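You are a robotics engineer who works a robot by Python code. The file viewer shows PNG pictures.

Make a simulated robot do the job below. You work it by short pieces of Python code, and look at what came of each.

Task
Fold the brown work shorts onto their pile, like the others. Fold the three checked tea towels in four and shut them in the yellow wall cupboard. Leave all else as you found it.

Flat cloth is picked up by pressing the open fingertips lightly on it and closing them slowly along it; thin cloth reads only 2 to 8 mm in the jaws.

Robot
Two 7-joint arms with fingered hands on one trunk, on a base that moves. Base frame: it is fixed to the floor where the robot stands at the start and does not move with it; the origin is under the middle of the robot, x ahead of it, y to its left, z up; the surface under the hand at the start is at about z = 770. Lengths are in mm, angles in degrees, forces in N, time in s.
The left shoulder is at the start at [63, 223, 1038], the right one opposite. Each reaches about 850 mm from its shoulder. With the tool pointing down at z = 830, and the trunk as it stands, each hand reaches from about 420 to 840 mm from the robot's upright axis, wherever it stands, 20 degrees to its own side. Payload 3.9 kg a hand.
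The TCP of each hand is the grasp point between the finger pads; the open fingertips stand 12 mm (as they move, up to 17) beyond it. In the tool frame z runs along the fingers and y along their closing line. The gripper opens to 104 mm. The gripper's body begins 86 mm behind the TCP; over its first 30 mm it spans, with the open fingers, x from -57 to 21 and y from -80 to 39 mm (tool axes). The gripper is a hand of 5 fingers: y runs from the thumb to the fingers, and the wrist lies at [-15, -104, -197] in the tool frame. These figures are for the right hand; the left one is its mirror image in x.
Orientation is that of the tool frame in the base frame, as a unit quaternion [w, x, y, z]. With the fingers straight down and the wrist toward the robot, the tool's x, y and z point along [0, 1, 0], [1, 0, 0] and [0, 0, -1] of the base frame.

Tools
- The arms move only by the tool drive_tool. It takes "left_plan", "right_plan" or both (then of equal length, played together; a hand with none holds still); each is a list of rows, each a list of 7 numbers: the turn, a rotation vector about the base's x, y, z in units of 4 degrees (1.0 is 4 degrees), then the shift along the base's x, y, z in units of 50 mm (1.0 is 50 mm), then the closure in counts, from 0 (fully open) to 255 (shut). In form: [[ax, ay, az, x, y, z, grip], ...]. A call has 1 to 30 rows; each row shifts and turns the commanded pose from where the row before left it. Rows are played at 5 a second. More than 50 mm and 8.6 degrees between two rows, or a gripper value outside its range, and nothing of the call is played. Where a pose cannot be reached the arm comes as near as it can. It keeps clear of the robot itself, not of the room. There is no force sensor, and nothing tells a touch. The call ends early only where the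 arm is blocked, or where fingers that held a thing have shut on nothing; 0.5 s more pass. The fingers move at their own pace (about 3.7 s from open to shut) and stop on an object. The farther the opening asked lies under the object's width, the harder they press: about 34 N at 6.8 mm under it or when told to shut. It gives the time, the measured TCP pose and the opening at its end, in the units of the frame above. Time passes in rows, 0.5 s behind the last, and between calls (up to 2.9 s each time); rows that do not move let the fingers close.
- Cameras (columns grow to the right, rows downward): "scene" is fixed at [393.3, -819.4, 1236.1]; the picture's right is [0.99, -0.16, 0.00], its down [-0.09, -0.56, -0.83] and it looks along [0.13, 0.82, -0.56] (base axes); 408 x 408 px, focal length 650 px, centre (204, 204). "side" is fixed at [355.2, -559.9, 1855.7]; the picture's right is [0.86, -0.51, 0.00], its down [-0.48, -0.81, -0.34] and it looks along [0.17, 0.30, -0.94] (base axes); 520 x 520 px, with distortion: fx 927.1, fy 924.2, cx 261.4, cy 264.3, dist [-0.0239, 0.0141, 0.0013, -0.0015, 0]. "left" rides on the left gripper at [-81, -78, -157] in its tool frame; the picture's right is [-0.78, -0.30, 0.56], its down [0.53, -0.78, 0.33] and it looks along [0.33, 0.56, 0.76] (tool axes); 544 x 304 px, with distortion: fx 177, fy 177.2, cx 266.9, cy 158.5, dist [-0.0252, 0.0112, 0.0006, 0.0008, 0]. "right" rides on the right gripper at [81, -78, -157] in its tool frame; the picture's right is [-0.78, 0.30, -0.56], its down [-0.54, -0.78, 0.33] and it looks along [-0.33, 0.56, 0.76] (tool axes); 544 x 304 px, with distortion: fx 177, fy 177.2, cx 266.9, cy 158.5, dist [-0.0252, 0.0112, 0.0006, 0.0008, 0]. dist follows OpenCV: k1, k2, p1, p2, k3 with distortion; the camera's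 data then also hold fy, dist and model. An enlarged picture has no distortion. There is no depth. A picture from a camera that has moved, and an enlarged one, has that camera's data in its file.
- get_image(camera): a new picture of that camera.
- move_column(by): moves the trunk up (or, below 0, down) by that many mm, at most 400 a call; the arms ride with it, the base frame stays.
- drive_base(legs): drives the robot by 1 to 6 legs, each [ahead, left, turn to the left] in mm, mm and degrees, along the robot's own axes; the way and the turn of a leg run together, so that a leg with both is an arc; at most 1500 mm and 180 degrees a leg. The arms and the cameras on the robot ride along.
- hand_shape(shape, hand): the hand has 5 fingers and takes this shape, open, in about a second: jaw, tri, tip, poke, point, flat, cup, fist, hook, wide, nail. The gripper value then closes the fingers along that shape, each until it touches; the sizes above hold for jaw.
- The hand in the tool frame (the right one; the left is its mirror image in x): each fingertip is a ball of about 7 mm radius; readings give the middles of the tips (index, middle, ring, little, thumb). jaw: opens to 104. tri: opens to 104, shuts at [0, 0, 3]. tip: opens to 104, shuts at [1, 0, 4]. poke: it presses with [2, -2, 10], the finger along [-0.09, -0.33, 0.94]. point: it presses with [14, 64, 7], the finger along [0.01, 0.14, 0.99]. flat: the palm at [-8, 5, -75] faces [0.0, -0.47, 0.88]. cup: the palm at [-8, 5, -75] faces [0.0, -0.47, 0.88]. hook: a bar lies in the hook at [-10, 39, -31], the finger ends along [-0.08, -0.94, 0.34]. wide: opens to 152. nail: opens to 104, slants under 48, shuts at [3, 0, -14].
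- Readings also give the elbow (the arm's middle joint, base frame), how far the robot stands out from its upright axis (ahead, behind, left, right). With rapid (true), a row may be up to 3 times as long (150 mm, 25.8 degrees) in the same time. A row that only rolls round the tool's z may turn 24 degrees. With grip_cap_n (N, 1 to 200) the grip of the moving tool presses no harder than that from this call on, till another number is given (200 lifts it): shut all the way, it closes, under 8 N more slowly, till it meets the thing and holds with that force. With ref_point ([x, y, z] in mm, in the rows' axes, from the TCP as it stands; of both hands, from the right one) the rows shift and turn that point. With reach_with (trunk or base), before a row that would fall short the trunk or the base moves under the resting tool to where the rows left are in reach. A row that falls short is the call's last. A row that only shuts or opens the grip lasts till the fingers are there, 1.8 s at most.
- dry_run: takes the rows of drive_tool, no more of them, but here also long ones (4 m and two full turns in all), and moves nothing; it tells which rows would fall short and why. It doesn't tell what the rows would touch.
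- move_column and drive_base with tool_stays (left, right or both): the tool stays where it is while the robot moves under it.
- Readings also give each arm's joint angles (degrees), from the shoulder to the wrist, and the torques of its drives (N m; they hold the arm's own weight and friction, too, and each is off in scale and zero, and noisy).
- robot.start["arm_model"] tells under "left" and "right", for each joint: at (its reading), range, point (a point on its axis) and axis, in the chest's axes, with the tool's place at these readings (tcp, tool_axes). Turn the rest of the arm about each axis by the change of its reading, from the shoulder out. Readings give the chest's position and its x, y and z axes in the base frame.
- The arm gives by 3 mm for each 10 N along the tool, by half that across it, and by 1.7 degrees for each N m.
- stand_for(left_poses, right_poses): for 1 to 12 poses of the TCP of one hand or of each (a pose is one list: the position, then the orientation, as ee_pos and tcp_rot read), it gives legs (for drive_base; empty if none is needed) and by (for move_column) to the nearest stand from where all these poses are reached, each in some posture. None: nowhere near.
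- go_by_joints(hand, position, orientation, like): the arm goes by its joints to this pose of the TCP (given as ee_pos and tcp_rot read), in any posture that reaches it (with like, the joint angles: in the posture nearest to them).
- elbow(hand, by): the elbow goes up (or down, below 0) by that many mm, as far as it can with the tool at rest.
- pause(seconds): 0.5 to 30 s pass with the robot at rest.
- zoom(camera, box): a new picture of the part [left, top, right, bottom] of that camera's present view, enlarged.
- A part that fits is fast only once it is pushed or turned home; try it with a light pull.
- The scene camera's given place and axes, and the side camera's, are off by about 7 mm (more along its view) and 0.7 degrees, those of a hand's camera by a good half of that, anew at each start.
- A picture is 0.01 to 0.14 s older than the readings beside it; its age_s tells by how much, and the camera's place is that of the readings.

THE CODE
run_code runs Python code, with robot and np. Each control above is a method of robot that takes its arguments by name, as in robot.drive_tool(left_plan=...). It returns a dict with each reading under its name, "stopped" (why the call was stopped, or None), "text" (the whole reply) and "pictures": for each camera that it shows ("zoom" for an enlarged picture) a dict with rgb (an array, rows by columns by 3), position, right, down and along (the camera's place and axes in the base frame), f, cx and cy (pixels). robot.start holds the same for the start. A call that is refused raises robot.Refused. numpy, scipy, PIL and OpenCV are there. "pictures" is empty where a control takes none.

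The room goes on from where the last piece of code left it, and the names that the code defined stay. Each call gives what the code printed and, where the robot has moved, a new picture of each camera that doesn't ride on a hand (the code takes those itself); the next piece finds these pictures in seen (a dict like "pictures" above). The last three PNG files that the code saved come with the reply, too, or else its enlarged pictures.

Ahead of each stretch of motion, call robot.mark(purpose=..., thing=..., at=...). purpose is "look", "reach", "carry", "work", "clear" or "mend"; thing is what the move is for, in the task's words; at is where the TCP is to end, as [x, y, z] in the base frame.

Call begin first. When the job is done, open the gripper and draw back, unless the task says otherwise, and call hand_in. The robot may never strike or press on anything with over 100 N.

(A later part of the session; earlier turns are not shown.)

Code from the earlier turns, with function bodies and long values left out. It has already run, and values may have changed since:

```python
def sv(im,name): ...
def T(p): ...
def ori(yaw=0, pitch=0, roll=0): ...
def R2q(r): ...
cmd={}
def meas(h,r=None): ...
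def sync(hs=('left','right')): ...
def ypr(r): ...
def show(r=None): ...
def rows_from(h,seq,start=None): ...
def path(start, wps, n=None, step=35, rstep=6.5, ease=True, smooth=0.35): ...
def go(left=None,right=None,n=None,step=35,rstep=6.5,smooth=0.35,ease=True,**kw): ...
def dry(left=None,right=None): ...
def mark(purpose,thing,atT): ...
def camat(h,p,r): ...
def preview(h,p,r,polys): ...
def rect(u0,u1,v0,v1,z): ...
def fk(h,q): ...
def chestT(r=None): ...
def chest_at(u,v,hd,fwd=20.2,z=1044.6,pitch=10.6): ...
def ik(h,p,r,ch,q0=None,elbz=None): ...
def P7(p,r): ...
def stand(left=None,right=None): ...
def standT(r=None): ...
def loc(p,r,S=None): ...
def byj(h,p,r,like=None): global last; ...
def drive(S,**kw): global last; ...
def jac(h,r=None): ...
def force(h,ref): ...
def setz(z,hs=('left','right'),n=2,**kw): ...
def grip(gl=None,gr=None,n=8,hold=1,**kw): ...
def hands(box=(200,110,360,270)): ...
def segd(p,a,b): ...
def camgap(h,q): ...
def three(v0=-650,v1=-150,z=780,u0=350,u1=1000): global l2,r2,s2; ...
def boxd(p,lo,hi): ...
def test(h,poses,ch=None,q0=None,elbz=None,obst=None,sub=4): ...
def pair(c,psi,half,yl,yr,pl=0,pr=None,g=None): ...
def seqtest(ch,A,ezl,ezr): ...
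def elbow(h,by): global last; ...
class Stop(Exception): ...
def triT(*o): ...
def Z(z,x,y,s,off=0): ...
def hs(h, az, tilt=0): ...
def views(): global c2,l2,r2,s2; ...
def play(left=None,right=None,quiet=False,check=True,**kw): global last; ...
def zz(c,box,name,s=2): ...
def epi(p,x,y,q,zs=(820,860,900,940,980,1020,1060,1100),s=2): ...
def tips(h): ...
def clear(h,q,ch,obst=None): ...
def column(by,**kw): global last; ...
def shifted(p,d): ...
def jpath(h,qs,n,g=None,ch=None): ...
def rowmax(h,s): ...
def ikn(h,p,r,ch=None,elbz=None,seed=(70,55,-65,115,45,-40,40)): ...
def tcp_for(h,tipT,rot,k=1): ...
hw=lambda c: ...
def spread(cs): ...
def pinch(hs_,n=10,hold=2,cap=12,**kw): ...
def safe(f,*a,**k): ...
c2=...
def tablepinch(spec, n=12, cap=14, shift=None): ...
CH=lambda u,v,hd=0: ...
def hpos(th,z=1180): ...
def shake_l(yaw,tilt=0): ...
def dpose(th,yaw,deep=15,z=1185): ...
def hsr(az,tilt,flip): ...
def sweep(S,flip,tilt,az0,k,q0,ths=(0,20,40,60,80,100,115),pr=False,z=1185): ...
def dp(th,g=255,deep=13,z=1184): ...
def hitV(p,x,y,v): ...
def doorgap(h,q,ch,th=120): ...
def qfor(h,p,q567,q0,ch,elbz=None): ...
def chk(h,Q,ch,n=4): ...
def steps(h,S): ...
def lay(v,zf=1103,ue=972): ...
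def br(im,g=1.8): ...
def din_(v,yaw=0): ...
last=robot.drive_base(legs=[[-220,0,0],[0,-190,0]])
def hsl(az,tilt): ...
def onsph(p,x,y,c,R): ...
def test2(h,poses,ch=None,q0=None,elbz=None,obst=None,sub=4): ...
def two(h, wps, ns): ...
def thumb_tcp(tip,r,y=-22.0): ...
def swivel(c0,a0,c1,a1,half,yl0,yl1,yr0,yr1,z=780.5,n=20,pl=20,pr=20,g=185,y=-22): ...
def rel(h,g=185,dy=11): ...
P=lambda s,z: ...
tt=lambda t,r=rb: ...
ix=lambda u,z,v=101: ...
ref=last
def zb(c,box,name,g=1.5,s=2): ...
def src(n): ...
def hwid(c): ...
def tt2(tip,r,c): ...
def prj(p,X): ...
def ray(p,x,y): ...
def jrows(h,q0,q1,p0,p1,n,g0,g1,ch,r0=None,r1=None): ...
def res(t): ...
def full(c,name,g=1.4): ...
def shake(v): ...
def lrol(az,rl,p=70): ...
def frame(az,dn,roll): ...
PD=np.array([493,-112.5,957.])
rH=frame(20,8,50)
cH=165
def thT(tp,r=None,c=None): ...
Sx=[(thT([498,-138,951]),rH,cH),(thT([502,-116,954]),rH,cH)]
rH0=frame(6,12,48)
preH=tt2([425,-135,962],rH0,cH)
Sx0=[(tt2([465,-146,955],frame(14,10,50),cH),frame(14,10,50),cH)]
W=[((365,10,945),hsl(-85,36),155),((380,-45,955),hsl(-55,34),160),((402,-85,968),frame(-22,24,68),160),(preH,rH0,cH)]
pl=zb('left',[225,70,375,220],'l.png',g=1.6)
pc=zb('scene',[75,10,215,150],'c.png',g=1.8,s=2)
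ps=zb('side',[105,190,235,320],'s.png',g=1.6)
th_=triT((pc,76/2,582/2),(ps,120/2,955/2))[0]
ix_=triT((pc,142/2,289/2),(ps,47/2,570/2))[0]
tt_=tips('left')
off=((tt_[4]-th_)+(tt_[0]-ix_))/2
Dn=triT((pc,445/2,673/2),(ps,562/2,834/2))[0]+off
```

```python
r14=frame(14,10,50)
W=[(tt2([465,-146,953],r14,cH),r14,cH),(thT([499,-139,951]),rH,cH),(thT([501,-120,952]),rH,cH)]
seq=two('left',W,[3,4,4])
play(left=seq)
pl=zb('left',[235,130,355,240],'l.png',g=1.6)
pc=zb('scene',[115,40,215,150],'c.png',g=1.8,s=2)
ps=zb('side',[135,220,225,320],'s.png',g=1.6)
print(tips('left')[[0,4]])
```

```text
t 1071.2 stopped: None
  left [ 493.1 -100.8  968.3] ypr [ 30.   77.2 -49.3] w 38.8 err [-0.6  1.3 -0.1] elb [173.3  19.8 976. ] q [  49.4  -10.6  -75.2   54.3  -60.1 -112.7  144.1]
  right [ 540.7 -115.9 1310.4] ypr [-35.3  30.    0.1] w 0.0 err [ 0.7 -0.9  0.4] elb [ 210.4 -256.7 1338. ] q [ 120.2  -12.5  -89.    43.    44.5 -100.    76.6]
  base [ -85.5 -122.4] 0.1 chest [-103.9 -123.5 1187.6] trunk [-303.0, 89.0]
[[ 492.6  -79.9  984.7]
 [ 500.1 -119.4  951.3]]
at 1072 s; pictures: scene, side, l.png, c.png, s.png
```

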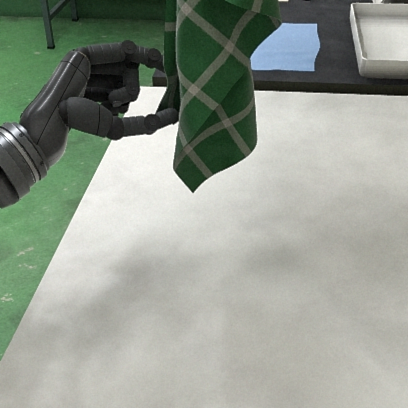

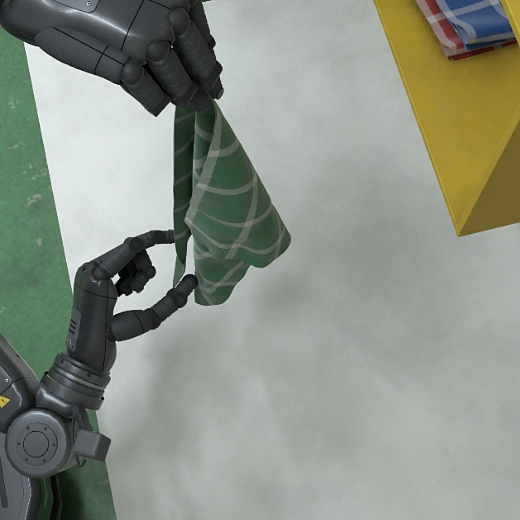

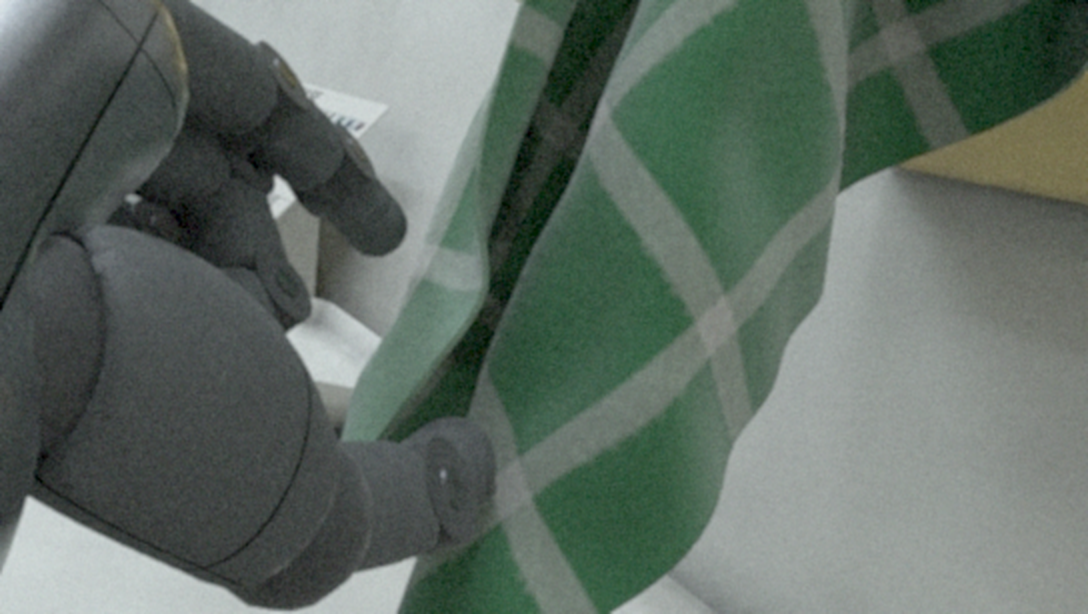

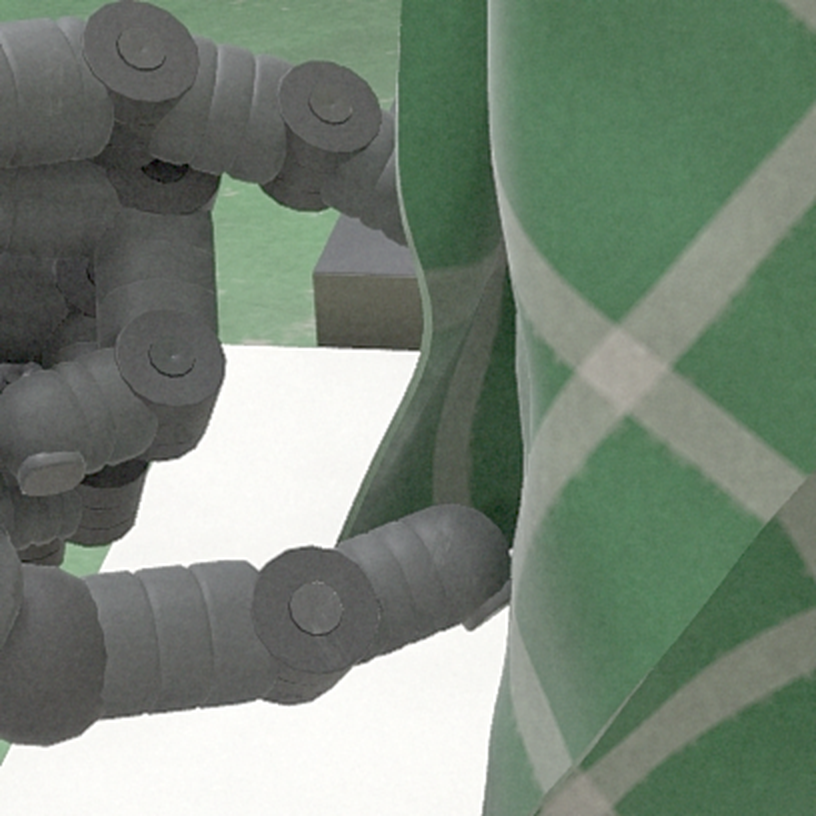

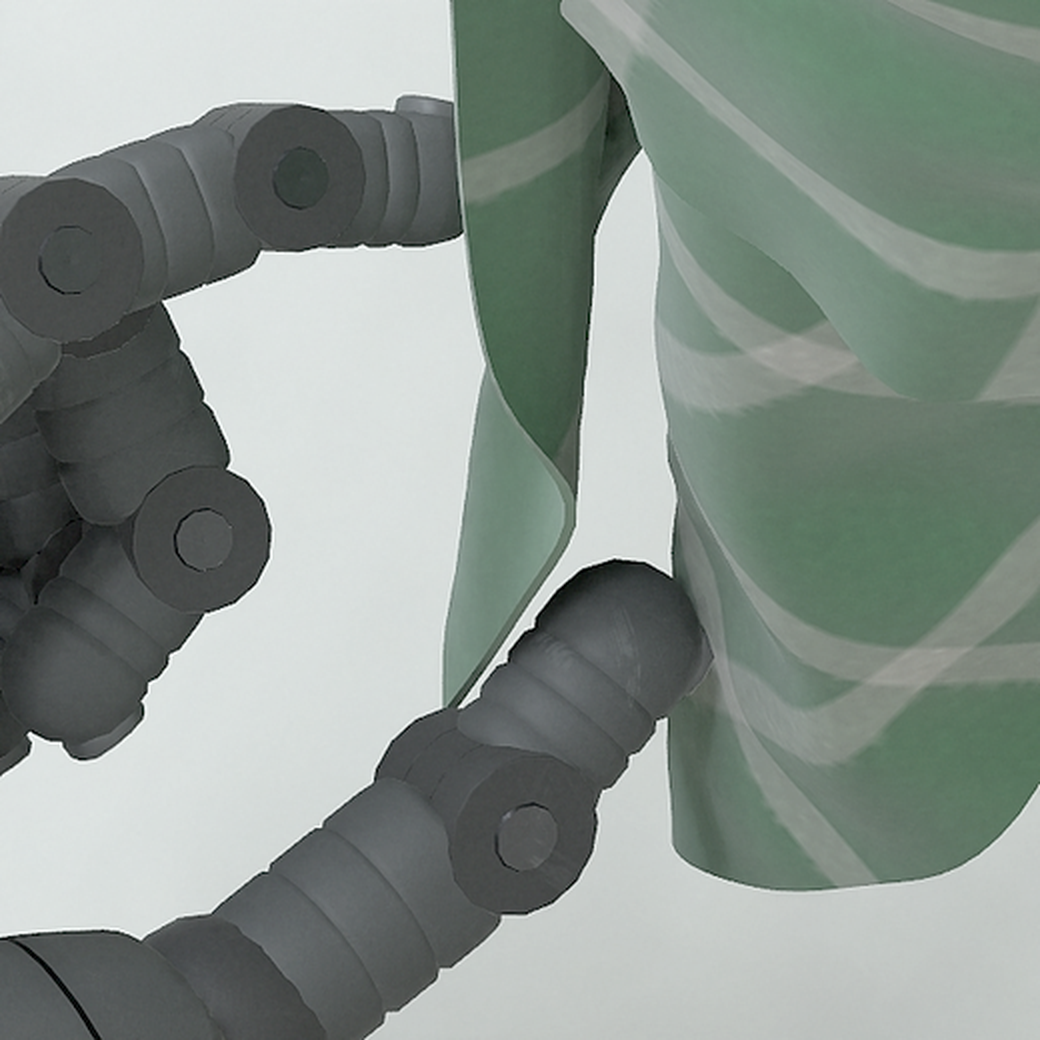

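```python
seq=[]
for i in range(1,8):
    c=cH+(255-cH)*i/7; tp=np.array([501,-120,952.])+np.array([-8,4,1])*min(1,i/4)
    seq.append((tt2(tp,rH,c),rH,c))
seq+=[seq[-1]]*3
try:
    safe(play,left=seq,grip_cap_n=14); cmd['left']=seq[-1]
except Stop: print('stop')
pl=zb('left',[235,140,335,230],'l.png',g=1.6)
pc=zb('scene',[115,40,215,150],'c.png',g=1.8,s=2)
ps=zb('side',[135,220,225,320],'s.png',g=1.6)
print(tips('left')[[0,4]])
```

```text
t 1074.1 stopped: None
  left [ 488.  -111.6  957.7] ypr [ 30.   77.2 -49.3] w 0.0 err [-1.   0.4  0. ] elb [166.7   6.5 975. ] q [  48.5  -13.   -75.4   50.6  -60.5 -112.6  146.1]
  right [ 540.6 -116.1 1310.2] ypr [-35.3  30.    0.1] w 0.0 err [ 0.6 -1.1  0.2] elb [ 210.4 -256.7 1338. ] q [ 120.2  -12.5  -89.    43.    44.5 -100.    76.6]
  base [ -85.5 -122.4] 0.1 chest [-104.1 -123.7 1187.6] trunk [-303.0, 89.0]
[[ 491.3 -109.7  960.5]
 [ 493.3 -117.7  951.5]]
at 1075 s; pictures: scene, side, l.png, c.png, s.png
```

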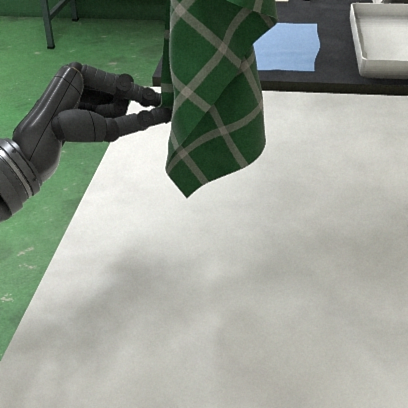

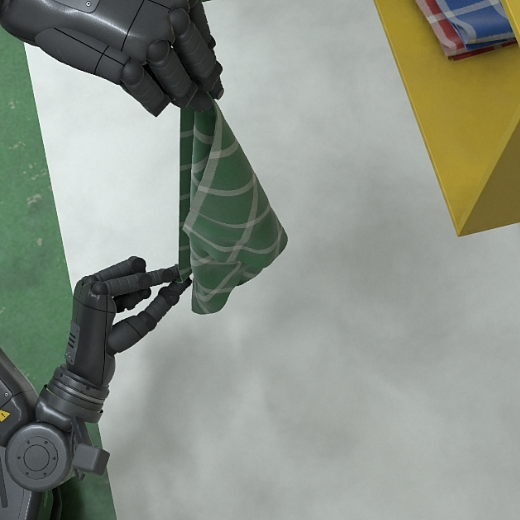

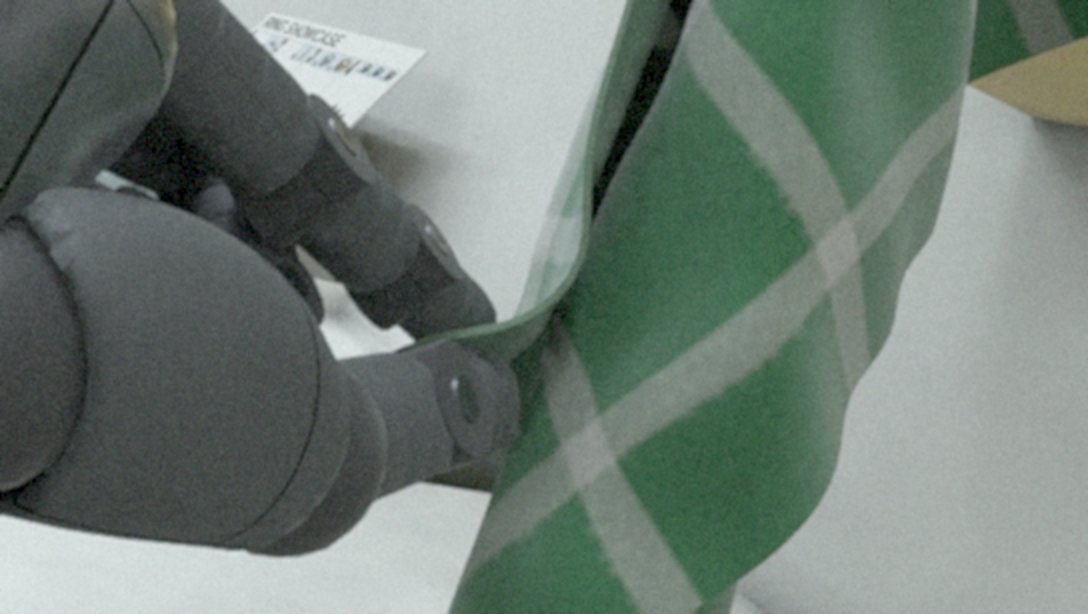

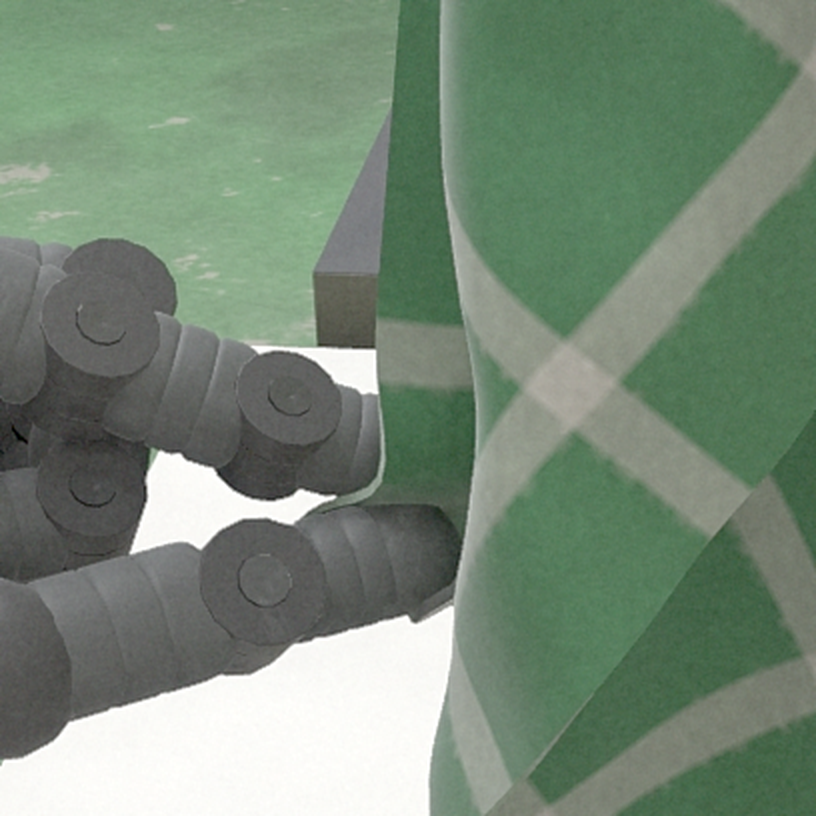

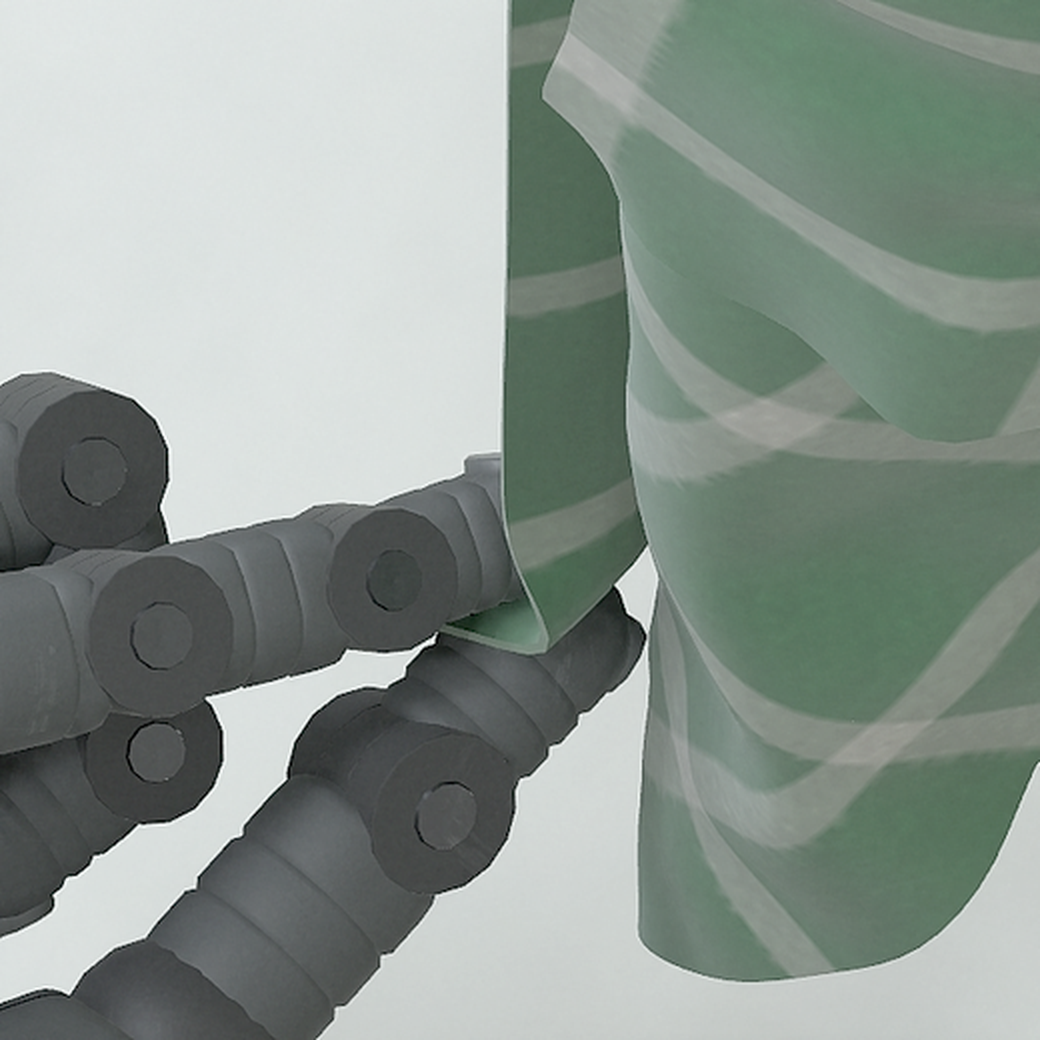

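```python
Lw=[((425,-35,975),frame(-12,30,48),255),((368,50,1008),ori(0,25,-20),255),((330,78,1035),ori(0,2),255)]
Rw=[((500,-165,1278),ori(-22,26),255),((420,-245,1168),ori(-8,14),255),((330,-277,1035),ori(0,2),255)]
ns=[7,8,7]
SL=two('left',Lw,ns); SR=two('right',Rw,ns)
print([round(np.linalg.norm(a_[0]-b_[0])) for a_,b_ in zip(SL,SR)],steps('left',SL),steps('right',SR))
test2('left',Lw); test2('right',Rw)
mark('work','green tea towel: spread it by its long edge',(330,78,1035))
safe(play,left=SL,right=SR)
prf=full('right','rf.png'); plf=full('left','lf.png')
```

```text
[352, 348, 345, 342, 340, 338, 337, 333, 328, 322, 321, 323, 329, 334, 335, 334, 335, 337, 341, 345, 350, 355] (np.float64(6.9), np.float64(18.1)) (np.float64(3.1), np.float64(26.5))
   l [425. -35. 975.] e 0.0 q [ 45.  28. -77. 117. -39. -96. 122.] elb [145. 238. 974.] cam 107 cup/table [335 123] door 233
   l [ 368.   50. 1008.] e 0.0 q [ 61.  65. -70. 139.  17. -66.  95.] elb [  74.  390. 1112.] cam 107 cup/table [368 202] door 201
   l [ 330.   78. 1035.] e 0.0 q [ 81.  59. -68. 133.  57. -91.  70.] elb [ 121.  371. 1157.] cam 107 cup/table [374 274] door 200
   r [ 500. -165. 1278.] e 0.0 q [ 117.   11.  -84.   80.   49. -101.   80.] elb [ 227. -386. 1329.] cam 107 cup/table [217 370] door 227
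   r [ 420. -245. 1168.] e 0.0 q [107.  37. -80. 113.  58. -96.  79.] elb [ 198. -525. 1265.] cam 107 cup/table [260 343] door 331
   r [ 330. -277. 1035.] e 0.0 q [ 95.  51. -85. 132.  59. -88.  81.] elb [ 155. -587. 1203.] cam 107 cup/table [330 303] door 453
t 1079.7 stopped: None
  left [ 329.    78.5 1035.1] ypr [-0.2  1.9  0. ] w 0.0 err [-1.   0.5  0.1] elb [ 119.3  365.4 1139. ] q [ 74.2  57.5 -60.2 133.5  56.1 -93.7  67.1]
  right [ 329.2 -278.2 1035.5] ypr [ 0.1  2.2 -0.2] w 0.0 err [-0.8 -1.2  0.5] elb [ 154.2 -588.3 1205. ] q [ 95.9  50.8 -85.2 132.4  58.7 -88.2  80.9]
  base [ -85.5 -122.4] 0.1 chest [-105.2 -123.6 1188. ] trunk [-303.0, 89.0]
at 1080 s; pictures: scene, side, rf.png, lf.png
```

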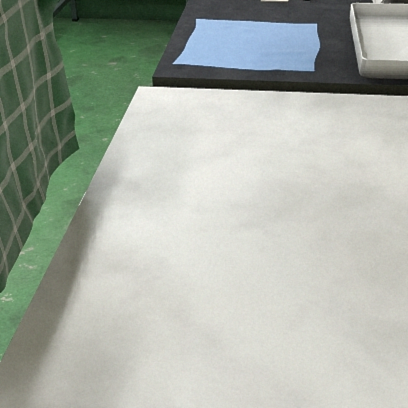

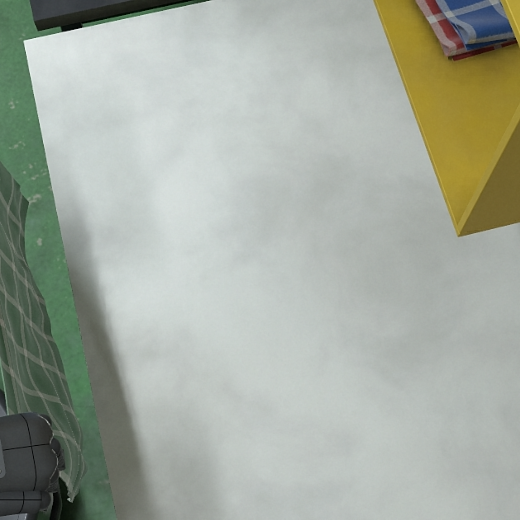

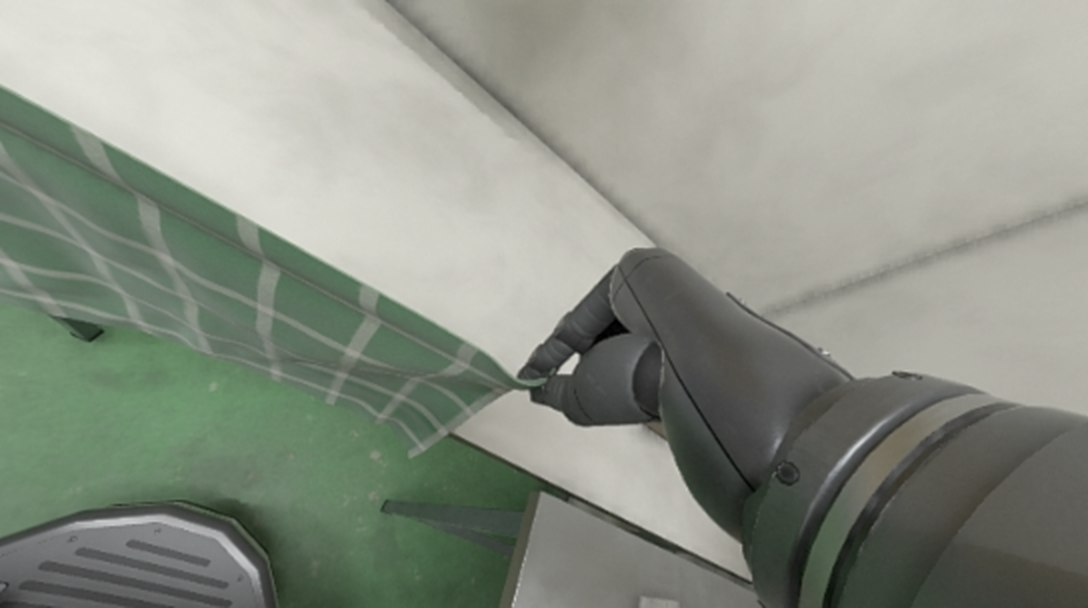

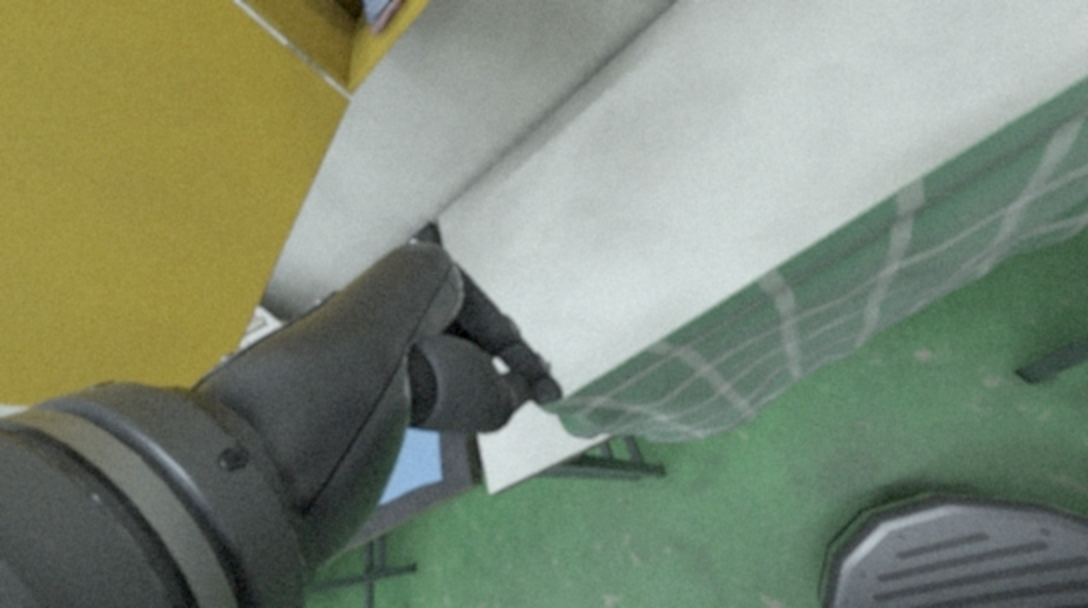

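```python
print(np.array(last['left_fingertips'])[[0,4]],np.array(last['right_fingertips'])[[0,4]]); print(tips('left')[[0,4]],tips('right')[[0,4]])
pl=zb('left',[235,160,325,235],'l.png',g=1.8); pr=zb('right',[220,155,305,225],'z.png',g=1.8)
print(force('left',ref) if False else '')
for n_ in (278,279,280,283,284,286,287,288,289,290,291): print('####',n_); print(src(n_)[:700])
```

```text
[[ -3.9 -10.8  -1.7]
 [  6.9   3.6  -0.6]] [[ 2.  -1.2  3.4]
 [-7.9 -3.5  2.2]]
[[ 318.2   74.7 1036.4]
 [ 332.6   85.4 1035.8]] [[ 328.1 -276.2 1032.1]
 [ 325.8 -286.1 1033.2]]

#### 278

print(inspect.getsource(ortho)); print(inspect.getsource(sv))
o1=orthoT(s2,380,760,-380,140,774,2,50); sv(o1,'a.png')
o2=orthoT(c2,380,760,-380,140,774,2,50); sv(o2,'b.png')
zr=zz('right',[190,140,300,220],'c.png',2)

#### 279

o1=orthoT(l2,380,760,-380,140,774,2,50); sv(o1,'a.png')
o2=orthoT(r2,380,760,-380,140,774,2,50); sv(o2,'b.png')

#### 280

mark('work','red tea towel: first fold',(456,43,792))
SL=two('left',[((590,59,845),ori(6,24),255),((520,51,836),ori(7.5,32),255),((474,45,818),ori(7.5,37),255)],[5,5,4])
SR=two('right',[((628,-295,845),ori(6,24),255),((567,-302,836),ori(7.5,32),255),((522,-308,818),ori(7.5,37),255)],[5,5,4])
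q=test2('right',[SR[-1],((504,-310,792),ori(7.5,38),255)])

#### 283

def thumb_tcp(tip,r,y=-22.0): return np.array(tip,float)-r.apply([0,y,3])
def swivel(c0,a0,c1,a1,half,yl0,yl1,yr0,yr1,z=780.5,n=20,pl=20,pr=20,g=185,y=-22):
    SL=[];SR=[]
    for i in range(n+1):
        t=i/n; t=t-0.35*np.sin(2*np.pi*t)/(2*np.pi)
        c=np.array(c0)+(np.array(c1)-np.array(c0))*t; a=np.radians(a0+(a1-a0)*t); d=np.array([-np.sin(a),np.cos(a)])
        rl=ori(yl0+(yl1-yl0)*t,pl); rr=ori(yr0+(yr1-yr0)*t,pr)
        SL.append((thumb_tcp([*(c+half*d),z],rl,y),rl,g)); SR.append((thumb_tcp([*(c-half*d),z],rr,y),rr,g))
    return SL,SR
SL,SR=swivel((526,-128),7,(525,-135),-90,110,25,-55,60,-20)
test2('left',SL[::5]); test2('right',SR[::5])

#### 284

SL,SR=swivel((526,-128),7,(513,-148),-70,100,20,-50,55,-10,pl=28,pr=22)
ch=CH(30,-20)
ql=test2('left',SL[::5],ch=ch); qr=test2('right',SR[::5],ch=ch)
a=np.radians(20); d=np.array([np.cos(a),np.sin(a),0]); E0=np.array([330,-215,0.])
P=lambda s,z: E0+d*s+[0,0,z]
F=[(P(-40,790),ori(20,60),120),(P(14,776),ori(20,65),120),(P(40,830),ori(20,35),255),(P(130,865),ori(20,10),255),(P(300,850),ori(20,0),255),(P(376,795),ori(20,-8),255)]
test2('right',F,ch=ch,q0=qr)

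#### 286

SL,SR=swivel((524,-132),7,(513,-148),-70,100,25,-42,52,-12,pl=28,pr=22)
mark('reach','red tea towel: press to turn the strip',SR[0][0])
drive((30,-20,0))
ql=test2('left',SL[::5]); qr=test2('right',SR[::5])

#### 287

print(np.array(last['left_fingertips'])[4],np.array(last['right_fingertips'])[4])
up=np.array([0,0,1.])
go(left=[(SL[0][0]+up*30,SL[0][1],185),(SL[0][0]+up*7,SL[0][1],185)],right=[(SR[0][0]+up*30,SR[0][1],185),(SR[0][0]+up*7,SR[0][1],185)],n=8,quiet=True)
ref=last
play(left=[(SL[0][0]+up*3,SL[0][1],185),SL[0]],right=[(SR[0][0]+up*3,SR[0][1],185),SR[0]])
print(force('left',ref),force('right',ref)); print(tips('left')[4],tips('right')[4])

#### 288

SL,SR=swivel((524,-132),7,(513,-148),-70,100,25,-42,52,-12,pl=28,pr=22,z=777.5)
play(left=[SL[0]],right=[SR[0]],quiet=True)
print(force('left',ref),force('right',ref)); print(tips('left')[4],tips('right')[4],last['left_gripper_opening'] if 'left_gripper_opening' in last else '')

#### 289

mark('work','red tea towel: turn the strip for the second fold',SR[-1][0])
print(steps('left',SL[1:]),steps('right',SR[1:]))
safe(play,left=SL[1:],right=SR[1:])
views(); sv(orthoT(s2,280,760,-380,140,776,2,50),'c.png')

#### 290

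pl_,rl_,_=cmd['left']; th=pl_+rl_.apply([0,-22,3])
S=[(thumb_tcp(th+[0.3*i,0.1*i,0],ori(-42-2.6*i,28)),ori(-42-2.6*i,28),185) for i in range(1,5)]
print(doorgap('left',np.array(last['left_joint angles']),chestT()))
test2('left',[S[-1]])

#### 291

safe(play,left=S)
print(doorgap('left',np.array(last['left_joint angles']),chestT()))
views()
at 1082 s; pictures: l.png, z.png
```

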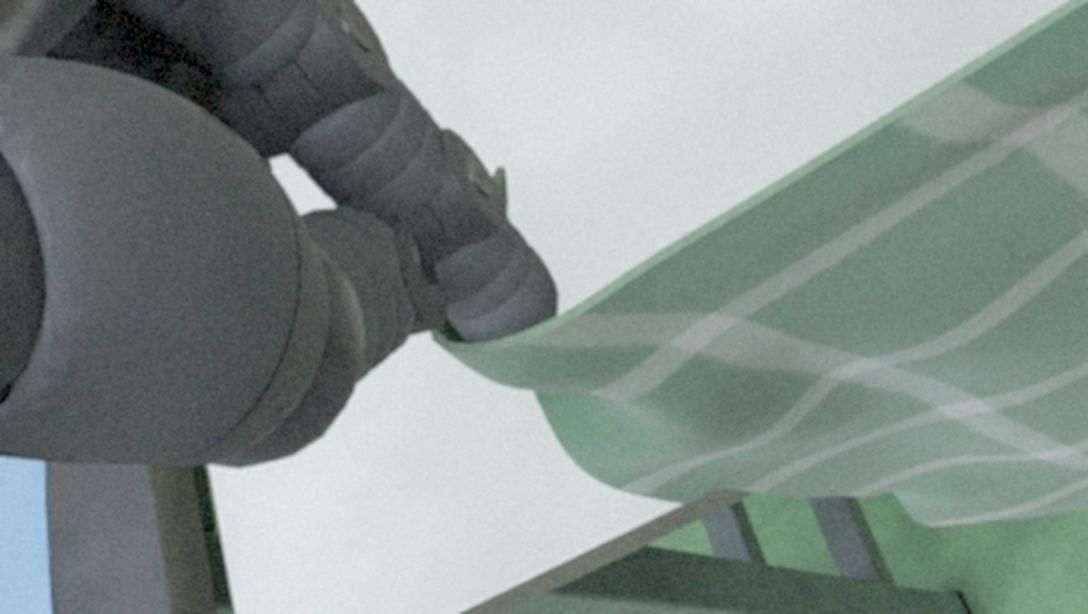

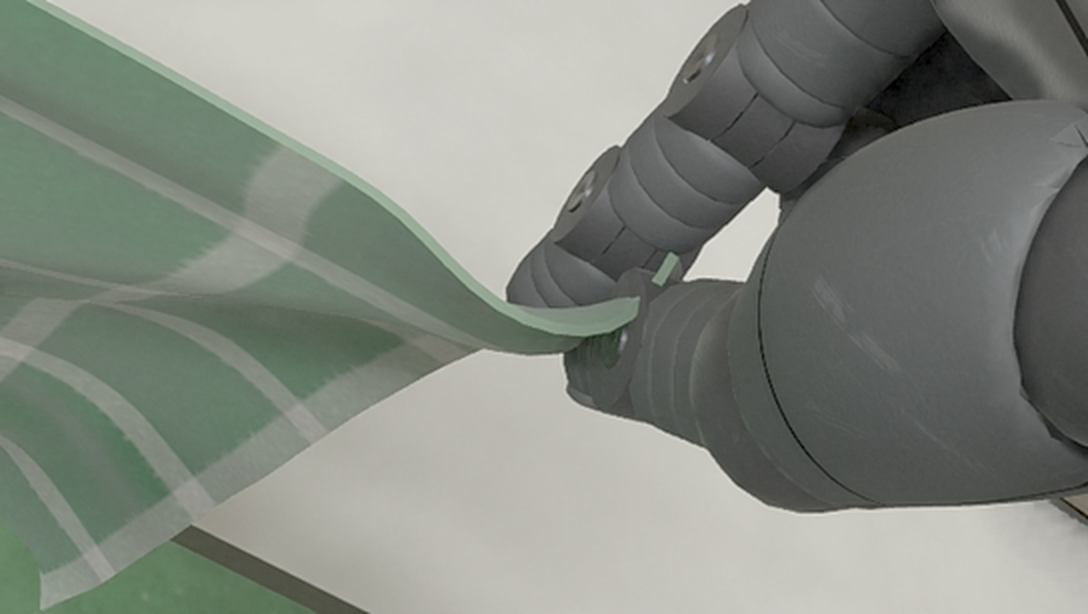

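```python
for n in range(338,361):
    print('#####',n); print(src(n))
show()
```

```text
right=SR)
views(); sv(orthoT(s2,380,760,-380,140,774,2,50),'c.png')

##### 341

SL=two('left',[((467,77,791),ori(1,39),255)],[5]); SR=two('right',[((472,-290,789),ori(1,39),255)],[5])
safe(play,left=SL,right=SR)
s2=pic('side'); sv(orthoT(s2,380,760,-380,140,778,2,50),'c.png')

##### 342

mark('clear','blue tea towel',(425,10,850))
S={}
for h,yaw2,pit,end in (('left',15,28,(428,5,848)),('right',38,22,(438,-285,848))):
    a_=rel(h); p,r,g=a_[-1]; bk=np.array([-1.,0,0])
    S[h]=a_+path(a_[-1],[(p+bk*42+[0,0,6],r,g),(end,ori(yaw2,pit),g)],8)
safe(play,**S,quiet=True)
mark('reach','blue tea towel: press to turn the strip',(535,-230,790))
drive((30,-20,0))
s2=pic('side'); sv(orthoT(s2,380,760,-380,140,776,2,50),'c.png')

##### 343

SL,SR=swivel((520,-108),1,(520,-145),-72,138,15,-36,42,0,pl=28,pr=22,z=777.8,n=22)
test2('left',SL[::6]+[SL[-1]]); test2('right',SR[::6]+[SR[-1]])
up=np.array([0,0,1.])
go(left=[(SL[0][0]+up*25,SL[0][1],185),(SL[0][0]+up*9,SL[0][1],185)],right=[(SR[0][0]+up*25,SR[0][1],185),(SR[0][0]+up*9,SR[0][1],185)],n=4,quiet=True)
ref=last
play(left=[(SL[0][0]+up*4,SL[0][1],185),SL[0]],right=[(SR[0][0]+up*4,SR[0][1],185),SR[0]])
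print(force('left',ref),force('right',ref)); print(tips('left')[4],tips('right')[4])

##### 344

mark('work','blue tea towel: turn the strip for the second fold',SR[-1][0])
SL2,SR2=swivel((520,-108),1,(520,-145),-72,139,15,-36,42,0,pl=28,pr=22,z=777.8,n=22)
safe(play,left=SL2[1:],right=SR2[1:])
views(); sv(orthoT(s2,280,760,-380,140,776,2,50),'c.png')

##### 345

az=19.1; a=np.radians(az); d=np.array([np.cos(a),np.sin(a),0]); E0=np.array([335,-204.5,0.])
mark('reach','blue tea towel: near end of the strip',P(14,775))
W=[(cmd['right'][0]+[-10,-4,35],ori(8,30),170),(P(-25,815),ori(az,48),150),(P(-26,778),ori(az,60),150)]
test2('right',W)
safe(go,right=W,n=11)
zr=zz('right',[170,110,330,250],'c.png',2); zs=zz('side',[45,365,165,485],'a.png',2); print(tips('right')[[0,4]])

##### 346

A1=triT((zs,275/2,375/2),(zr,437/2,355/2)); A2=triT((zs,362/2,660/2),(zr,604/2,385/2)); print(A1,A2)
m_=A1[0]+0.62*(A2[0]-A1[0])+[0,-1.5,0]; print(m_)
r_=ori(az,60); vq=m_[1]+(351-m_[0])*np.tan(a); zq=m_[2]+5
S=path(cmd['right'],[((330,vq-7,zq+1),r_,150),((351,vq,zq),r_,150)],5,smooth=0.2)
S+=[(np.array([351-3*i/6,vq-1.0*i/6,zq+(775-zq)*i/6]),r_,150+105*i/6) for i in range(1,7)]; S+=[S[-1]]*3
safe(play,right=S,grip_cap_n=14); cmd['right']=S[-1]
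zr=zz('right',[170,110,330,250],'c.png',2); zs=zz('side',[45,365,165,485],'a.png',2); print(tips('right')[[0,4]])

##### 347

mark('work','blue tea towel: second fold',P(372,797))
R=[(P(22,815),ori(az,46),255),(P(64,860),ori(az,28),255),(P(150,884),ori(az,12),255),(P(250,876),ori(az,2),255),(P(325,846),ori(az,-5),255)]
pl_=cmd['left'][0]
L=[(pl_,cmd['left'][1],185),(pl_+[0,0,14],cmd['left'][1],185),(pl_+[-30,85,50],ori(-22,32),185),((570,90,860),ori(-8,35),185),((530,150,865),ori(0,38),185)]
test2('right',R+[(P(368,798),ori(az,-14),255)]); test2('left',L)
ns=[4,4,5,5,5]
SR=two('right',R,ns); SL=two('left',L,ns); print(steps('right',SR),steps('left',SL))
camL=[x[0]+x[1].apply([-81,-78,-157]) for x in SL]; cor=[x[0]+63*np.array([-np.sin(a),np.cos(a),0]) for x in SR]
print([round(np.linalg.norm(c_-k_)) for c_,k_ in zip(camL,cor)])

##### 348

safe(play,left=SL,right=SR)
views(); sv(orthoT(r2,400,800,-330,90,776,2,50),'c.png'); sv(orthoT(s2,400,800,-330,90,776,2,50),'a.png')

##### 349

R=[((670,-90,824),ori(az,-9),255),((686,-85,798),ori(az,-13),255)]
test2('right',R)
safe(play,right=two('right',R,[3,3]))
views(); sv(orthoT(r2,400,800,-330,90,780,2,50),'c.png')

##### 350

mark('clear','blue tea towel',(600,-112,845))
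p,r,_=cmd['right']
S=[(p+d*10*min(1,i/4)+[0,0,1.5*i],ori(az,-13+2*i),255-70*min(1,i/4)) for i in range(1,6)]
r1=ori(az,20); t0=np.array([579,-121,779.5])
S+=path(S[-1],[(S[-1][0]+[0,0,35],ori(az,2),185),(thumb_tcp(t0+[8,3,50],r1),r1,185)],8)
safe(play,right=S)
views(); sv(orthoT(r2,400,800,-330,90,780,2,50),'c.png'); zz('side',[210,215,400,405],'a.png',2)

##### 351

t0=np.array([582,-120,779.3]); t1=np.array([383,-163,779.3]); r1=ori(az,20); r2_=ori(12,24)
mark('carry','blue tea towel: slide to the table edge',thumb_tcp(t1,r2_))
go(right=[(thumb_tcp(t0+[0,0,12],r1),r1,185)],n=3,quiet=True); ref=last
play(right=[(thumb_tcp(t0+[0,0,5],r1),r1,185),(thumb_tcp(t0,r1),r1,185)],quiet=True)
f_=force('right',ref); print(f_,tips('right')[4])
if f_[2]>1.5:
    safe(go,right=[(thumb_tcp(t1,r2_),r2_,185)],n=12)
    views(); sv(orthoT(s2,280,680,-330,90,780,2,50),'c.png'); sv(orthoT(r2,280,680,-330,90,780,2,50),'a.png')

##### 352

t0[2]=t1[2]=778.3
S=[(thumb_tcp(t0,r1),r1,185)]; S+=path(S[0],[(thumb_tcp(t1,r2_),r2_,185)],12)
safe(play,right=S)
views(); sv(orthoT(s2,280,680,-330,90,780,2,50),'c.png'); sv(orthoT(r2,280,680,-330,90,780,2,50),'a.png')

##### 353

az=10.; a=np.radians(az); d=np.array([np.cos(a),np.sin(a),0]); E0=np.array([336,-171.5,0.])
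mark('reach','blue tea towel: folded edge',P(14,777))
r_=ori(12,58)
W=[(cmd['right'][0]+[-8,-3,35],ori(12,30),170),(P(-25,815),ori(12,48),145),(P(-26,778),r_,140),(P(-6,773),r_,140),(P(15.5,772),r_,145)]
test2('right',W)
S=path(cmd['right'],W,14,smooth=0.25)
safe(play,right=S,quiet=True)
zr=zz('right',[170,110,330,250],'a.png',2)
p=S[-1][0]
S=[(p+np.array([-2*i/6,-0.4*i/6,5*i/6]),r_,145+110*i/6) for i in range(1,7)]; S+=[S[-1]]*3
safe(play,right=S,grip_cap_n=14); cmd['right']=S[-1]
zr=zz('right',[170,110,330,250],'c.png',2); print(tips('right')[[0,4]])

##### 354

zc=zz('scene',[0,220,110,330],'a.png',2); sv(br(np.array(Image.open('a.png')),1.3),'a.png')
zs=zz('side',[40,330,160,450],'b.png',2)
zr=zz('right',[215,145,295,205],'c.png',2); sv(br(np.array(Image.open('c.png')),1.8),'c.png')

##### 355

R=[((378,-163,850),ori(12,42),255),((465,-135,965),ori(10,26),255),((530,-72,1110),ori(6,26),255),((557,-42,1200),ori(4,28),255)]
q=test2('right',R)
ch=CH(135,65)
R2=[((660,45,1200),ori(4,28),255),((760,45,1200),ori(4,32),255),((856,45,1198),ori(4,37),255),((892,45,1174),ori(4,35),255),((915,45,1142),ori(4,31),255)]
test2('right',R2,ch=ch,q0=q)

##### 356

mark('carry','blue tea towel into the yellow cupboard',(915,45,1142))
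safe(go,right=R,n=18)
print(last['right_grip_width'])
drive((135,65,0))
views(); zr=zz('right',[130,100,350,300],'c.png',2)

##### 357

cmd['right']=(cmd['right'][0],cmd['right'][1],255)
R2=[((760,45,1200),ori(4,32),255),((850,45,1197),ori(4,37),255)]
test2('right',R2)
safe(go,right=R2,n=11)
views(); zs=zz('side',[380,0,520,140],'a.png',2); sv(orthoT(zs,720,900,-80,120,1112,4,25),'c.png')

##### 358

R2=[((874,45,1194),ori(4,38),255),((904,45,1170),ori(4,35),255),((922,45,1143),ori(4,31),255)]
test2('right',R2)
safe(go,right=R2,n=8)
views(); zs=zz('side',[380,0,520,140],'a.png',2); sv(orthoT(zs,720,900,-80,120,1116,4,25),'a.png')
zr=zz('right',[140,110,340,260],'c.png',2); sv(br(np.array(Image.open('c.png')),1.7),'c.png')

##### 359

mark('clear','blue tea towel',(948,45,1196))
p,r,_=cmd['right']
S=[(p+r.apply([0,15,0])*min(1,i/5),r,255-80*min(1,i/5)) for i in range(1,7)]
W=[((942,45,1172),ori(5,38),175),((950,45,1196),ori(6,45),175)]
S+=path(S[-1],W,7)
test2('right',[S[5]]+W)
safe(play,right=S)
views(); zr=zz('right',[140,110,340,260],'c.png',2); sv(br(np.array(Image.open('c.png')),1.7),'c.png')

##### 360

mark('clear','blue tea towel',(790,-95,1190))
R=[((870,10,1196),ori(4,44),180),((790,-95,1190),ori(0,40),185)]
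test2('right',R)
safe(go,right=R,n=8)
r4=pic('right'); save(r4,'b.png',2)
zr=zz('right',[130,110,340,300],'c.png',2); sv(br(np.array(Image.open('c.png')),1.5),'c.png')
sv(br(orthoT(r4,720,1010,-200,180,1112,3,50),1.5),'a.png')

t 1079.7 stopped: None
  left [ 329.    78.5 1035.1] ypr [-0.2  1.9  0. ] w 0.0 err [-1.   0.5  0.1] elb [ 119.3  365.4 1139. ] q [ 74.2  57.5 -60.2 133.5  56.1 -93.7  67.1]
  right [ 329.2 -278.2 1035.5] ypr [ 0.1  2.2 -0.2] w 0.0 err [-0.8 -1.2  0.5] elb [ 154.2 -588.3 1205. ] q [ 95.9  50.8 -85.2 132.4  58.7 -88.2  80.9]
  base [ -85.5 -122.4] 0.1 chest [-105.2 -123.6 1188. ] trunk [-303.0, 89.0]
at 1082 s; pictures: none, as the robot has not moved
```

```python
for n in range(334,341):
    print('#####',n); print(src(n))
import inspect
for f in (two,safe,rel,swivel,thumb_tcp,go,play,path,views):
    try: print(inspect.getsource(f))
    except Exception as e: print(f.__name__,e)
views()
sv(br(c2['rgb'],1.2),'a.png') if False else None
full('scene','a.png'); full('side','b.png'); full('left','c.png')
```

```text
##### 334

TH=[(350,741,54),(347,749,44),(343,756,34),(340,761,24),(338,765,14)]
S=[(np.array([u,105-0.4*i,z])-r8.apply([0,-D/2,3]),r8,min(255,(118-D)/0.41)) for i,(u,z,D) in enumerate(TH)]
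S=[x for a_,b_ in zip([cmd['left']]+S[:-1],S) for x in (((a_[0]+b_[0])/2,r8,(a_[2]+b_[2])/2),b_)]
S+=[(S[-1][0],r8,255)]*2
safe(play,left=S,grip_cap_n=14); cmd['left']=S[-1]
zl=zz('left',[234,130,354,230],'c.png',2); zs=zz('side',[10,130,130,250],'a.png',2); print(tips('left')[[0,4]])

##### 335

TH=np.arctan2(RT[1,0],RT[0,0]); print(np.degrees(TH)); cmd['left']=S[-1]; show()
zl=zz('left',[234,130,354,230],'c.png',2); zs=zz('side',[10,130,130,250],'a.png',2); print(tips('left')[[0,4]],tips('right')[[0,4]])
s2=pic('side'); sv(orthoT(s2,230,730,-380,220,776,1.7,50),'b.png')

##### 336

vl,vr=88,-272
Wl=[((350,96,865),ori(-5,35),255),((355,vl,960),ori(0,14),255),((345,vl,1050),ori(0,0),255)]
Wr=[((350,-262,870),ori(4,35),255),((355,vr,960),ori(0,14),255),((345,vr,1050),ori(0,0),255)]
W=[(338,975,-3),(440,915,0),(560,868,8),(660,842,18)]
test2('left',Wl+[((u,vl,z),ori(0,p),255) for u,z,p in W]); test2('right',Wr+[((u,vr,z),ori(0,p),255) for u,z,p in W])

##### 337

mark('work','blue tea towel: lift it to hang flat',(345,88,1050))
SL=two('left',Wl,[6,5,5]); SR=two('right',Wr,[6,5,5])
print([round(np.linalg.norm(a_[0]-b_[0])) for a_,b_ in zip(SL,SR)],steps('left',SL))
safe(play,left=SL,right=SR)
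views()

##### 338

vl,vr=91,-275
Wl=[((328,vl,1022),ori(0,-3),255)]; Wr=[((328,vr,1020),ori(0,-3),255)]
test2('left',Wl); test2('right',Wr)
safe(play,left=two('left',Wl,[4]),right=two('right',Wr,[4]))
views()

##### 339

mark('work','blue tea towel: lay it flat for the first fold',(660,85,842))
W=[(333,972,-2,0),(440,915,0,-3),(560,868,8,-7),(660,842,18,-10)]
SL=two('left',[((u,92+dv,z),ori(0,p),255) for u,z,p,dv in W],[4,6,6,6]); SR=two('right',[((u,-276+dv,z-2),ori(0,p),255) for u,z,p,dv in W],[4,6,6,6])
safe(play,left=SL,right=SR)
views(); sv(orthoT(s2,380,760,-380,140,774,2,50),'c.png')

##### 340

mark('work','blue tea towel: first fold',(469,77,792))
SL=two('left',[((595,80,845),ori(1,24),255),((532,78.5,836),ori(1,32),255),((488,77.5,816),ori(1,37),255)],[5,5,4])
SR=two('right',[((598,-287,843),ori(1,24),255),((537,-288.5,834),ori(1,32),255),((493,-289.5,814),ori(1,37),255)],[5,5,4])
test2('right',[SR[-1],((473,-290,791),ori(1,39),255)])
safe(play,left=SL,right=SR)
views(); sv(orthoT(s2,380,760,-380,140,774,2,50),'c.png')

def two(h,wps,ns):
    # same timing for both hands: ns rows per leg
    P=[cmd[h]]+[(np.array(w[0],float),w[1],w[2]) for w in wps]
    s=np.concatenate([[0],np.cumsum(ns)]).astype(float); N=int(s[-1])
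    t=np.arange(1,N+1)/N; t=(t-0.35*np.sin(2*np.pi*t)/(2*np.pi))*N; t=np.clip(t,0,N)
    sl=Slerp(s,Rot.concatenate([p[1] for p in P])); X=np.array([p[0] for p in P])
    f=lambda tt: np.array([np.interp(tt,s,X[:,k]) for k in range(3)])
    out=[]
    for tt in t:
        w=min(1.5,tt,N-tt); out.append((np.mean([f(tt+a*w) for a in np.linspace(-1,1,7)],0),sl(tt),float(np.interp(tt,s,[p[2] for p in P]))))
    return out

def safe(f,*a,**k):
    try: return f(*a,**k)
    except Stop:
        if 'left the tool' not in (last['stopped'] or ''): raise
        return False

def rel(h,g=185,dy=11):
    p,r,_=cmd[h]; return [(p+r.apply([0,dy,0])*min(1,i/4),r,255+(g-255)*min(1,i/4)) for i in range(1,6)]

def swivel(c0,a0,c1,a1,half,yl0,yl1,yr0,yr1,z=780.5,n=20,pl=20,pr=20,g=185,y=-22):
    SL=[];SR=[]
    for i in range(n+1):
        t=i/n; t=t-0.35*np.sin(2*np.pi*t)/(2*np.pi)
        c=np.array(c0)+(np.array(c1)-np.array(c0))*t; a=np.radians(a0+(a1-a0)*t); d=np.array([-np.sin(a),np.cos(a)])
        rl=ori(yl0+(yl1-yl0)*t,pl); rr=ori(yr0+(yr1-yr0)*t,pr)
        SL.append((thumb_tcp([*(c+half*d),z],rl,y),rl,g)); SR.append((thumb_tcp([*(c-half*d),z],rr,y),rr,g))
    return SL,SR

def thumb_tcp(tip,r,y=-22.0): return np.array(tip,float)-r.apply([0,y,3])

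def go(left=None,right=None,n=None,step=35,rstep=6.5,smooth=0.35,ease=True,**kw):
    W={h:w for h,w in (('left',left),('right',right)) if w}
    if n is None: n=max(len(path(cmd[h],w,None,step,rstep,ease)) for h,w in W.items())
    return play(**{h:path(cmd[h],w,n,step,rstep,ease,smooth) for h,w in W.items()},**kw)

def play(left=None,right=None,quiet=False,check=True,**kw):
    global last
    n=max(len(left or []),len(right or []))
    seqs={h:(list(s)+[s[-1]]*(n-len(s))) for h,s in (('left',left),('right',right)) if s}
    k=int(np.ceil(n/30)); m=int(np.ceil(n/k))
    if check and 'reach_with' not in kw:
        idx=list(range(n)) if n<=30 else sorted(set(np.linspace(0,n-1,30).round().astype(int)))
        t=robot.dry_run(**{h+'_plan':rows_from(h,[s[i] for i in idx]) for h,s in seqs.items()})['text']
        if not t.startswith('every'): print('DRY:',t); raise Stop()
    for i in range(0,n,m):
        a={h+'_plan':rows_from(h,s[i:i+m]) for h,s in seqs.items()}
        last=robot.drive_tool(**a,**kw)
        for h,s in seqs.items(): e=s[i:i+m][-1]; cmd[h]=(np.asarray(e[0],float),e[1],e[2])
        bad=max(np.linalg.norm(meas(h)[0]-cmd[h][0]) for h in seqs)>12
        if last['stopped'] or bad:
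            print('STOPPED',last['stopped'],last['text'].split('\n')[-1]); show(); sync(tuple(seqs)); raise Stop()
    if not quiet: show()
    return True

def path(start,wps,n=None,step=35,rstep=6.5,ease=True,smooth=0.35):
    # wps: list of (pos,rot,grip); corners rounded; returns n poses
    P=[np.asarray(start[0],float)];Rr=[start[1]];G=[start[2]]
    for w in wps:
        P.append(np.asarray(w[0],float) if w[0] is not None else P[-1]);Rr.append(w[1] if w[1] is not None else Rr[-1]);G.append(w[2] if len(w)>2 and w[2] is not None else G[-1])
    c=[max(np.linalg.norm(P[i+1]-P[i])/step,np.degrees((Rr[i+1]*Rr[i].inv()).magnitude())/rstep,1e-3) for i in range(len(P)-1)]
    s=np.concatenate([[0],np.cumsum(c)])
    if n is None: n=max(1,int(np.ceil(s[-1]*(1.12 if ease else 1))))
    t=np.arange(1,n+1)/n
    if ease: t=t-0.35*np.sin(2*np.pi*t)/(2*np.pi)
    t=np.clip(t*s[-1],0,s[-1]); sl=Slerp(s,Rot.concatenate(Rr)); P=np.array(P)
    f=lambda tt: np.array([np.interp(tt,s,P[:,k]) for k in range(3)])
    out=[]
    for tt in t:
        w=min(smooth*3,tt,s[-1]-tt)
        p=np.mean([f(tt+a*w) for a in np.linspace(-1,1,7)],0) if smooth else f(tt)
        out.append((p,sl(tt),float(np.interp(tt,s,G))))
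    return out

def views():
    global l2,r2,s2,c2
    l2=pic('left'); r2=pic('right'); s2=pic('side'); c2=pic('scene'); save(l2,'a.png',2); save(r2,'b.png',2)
at 1082 s; pictures: a.png, b.png, c.png
```

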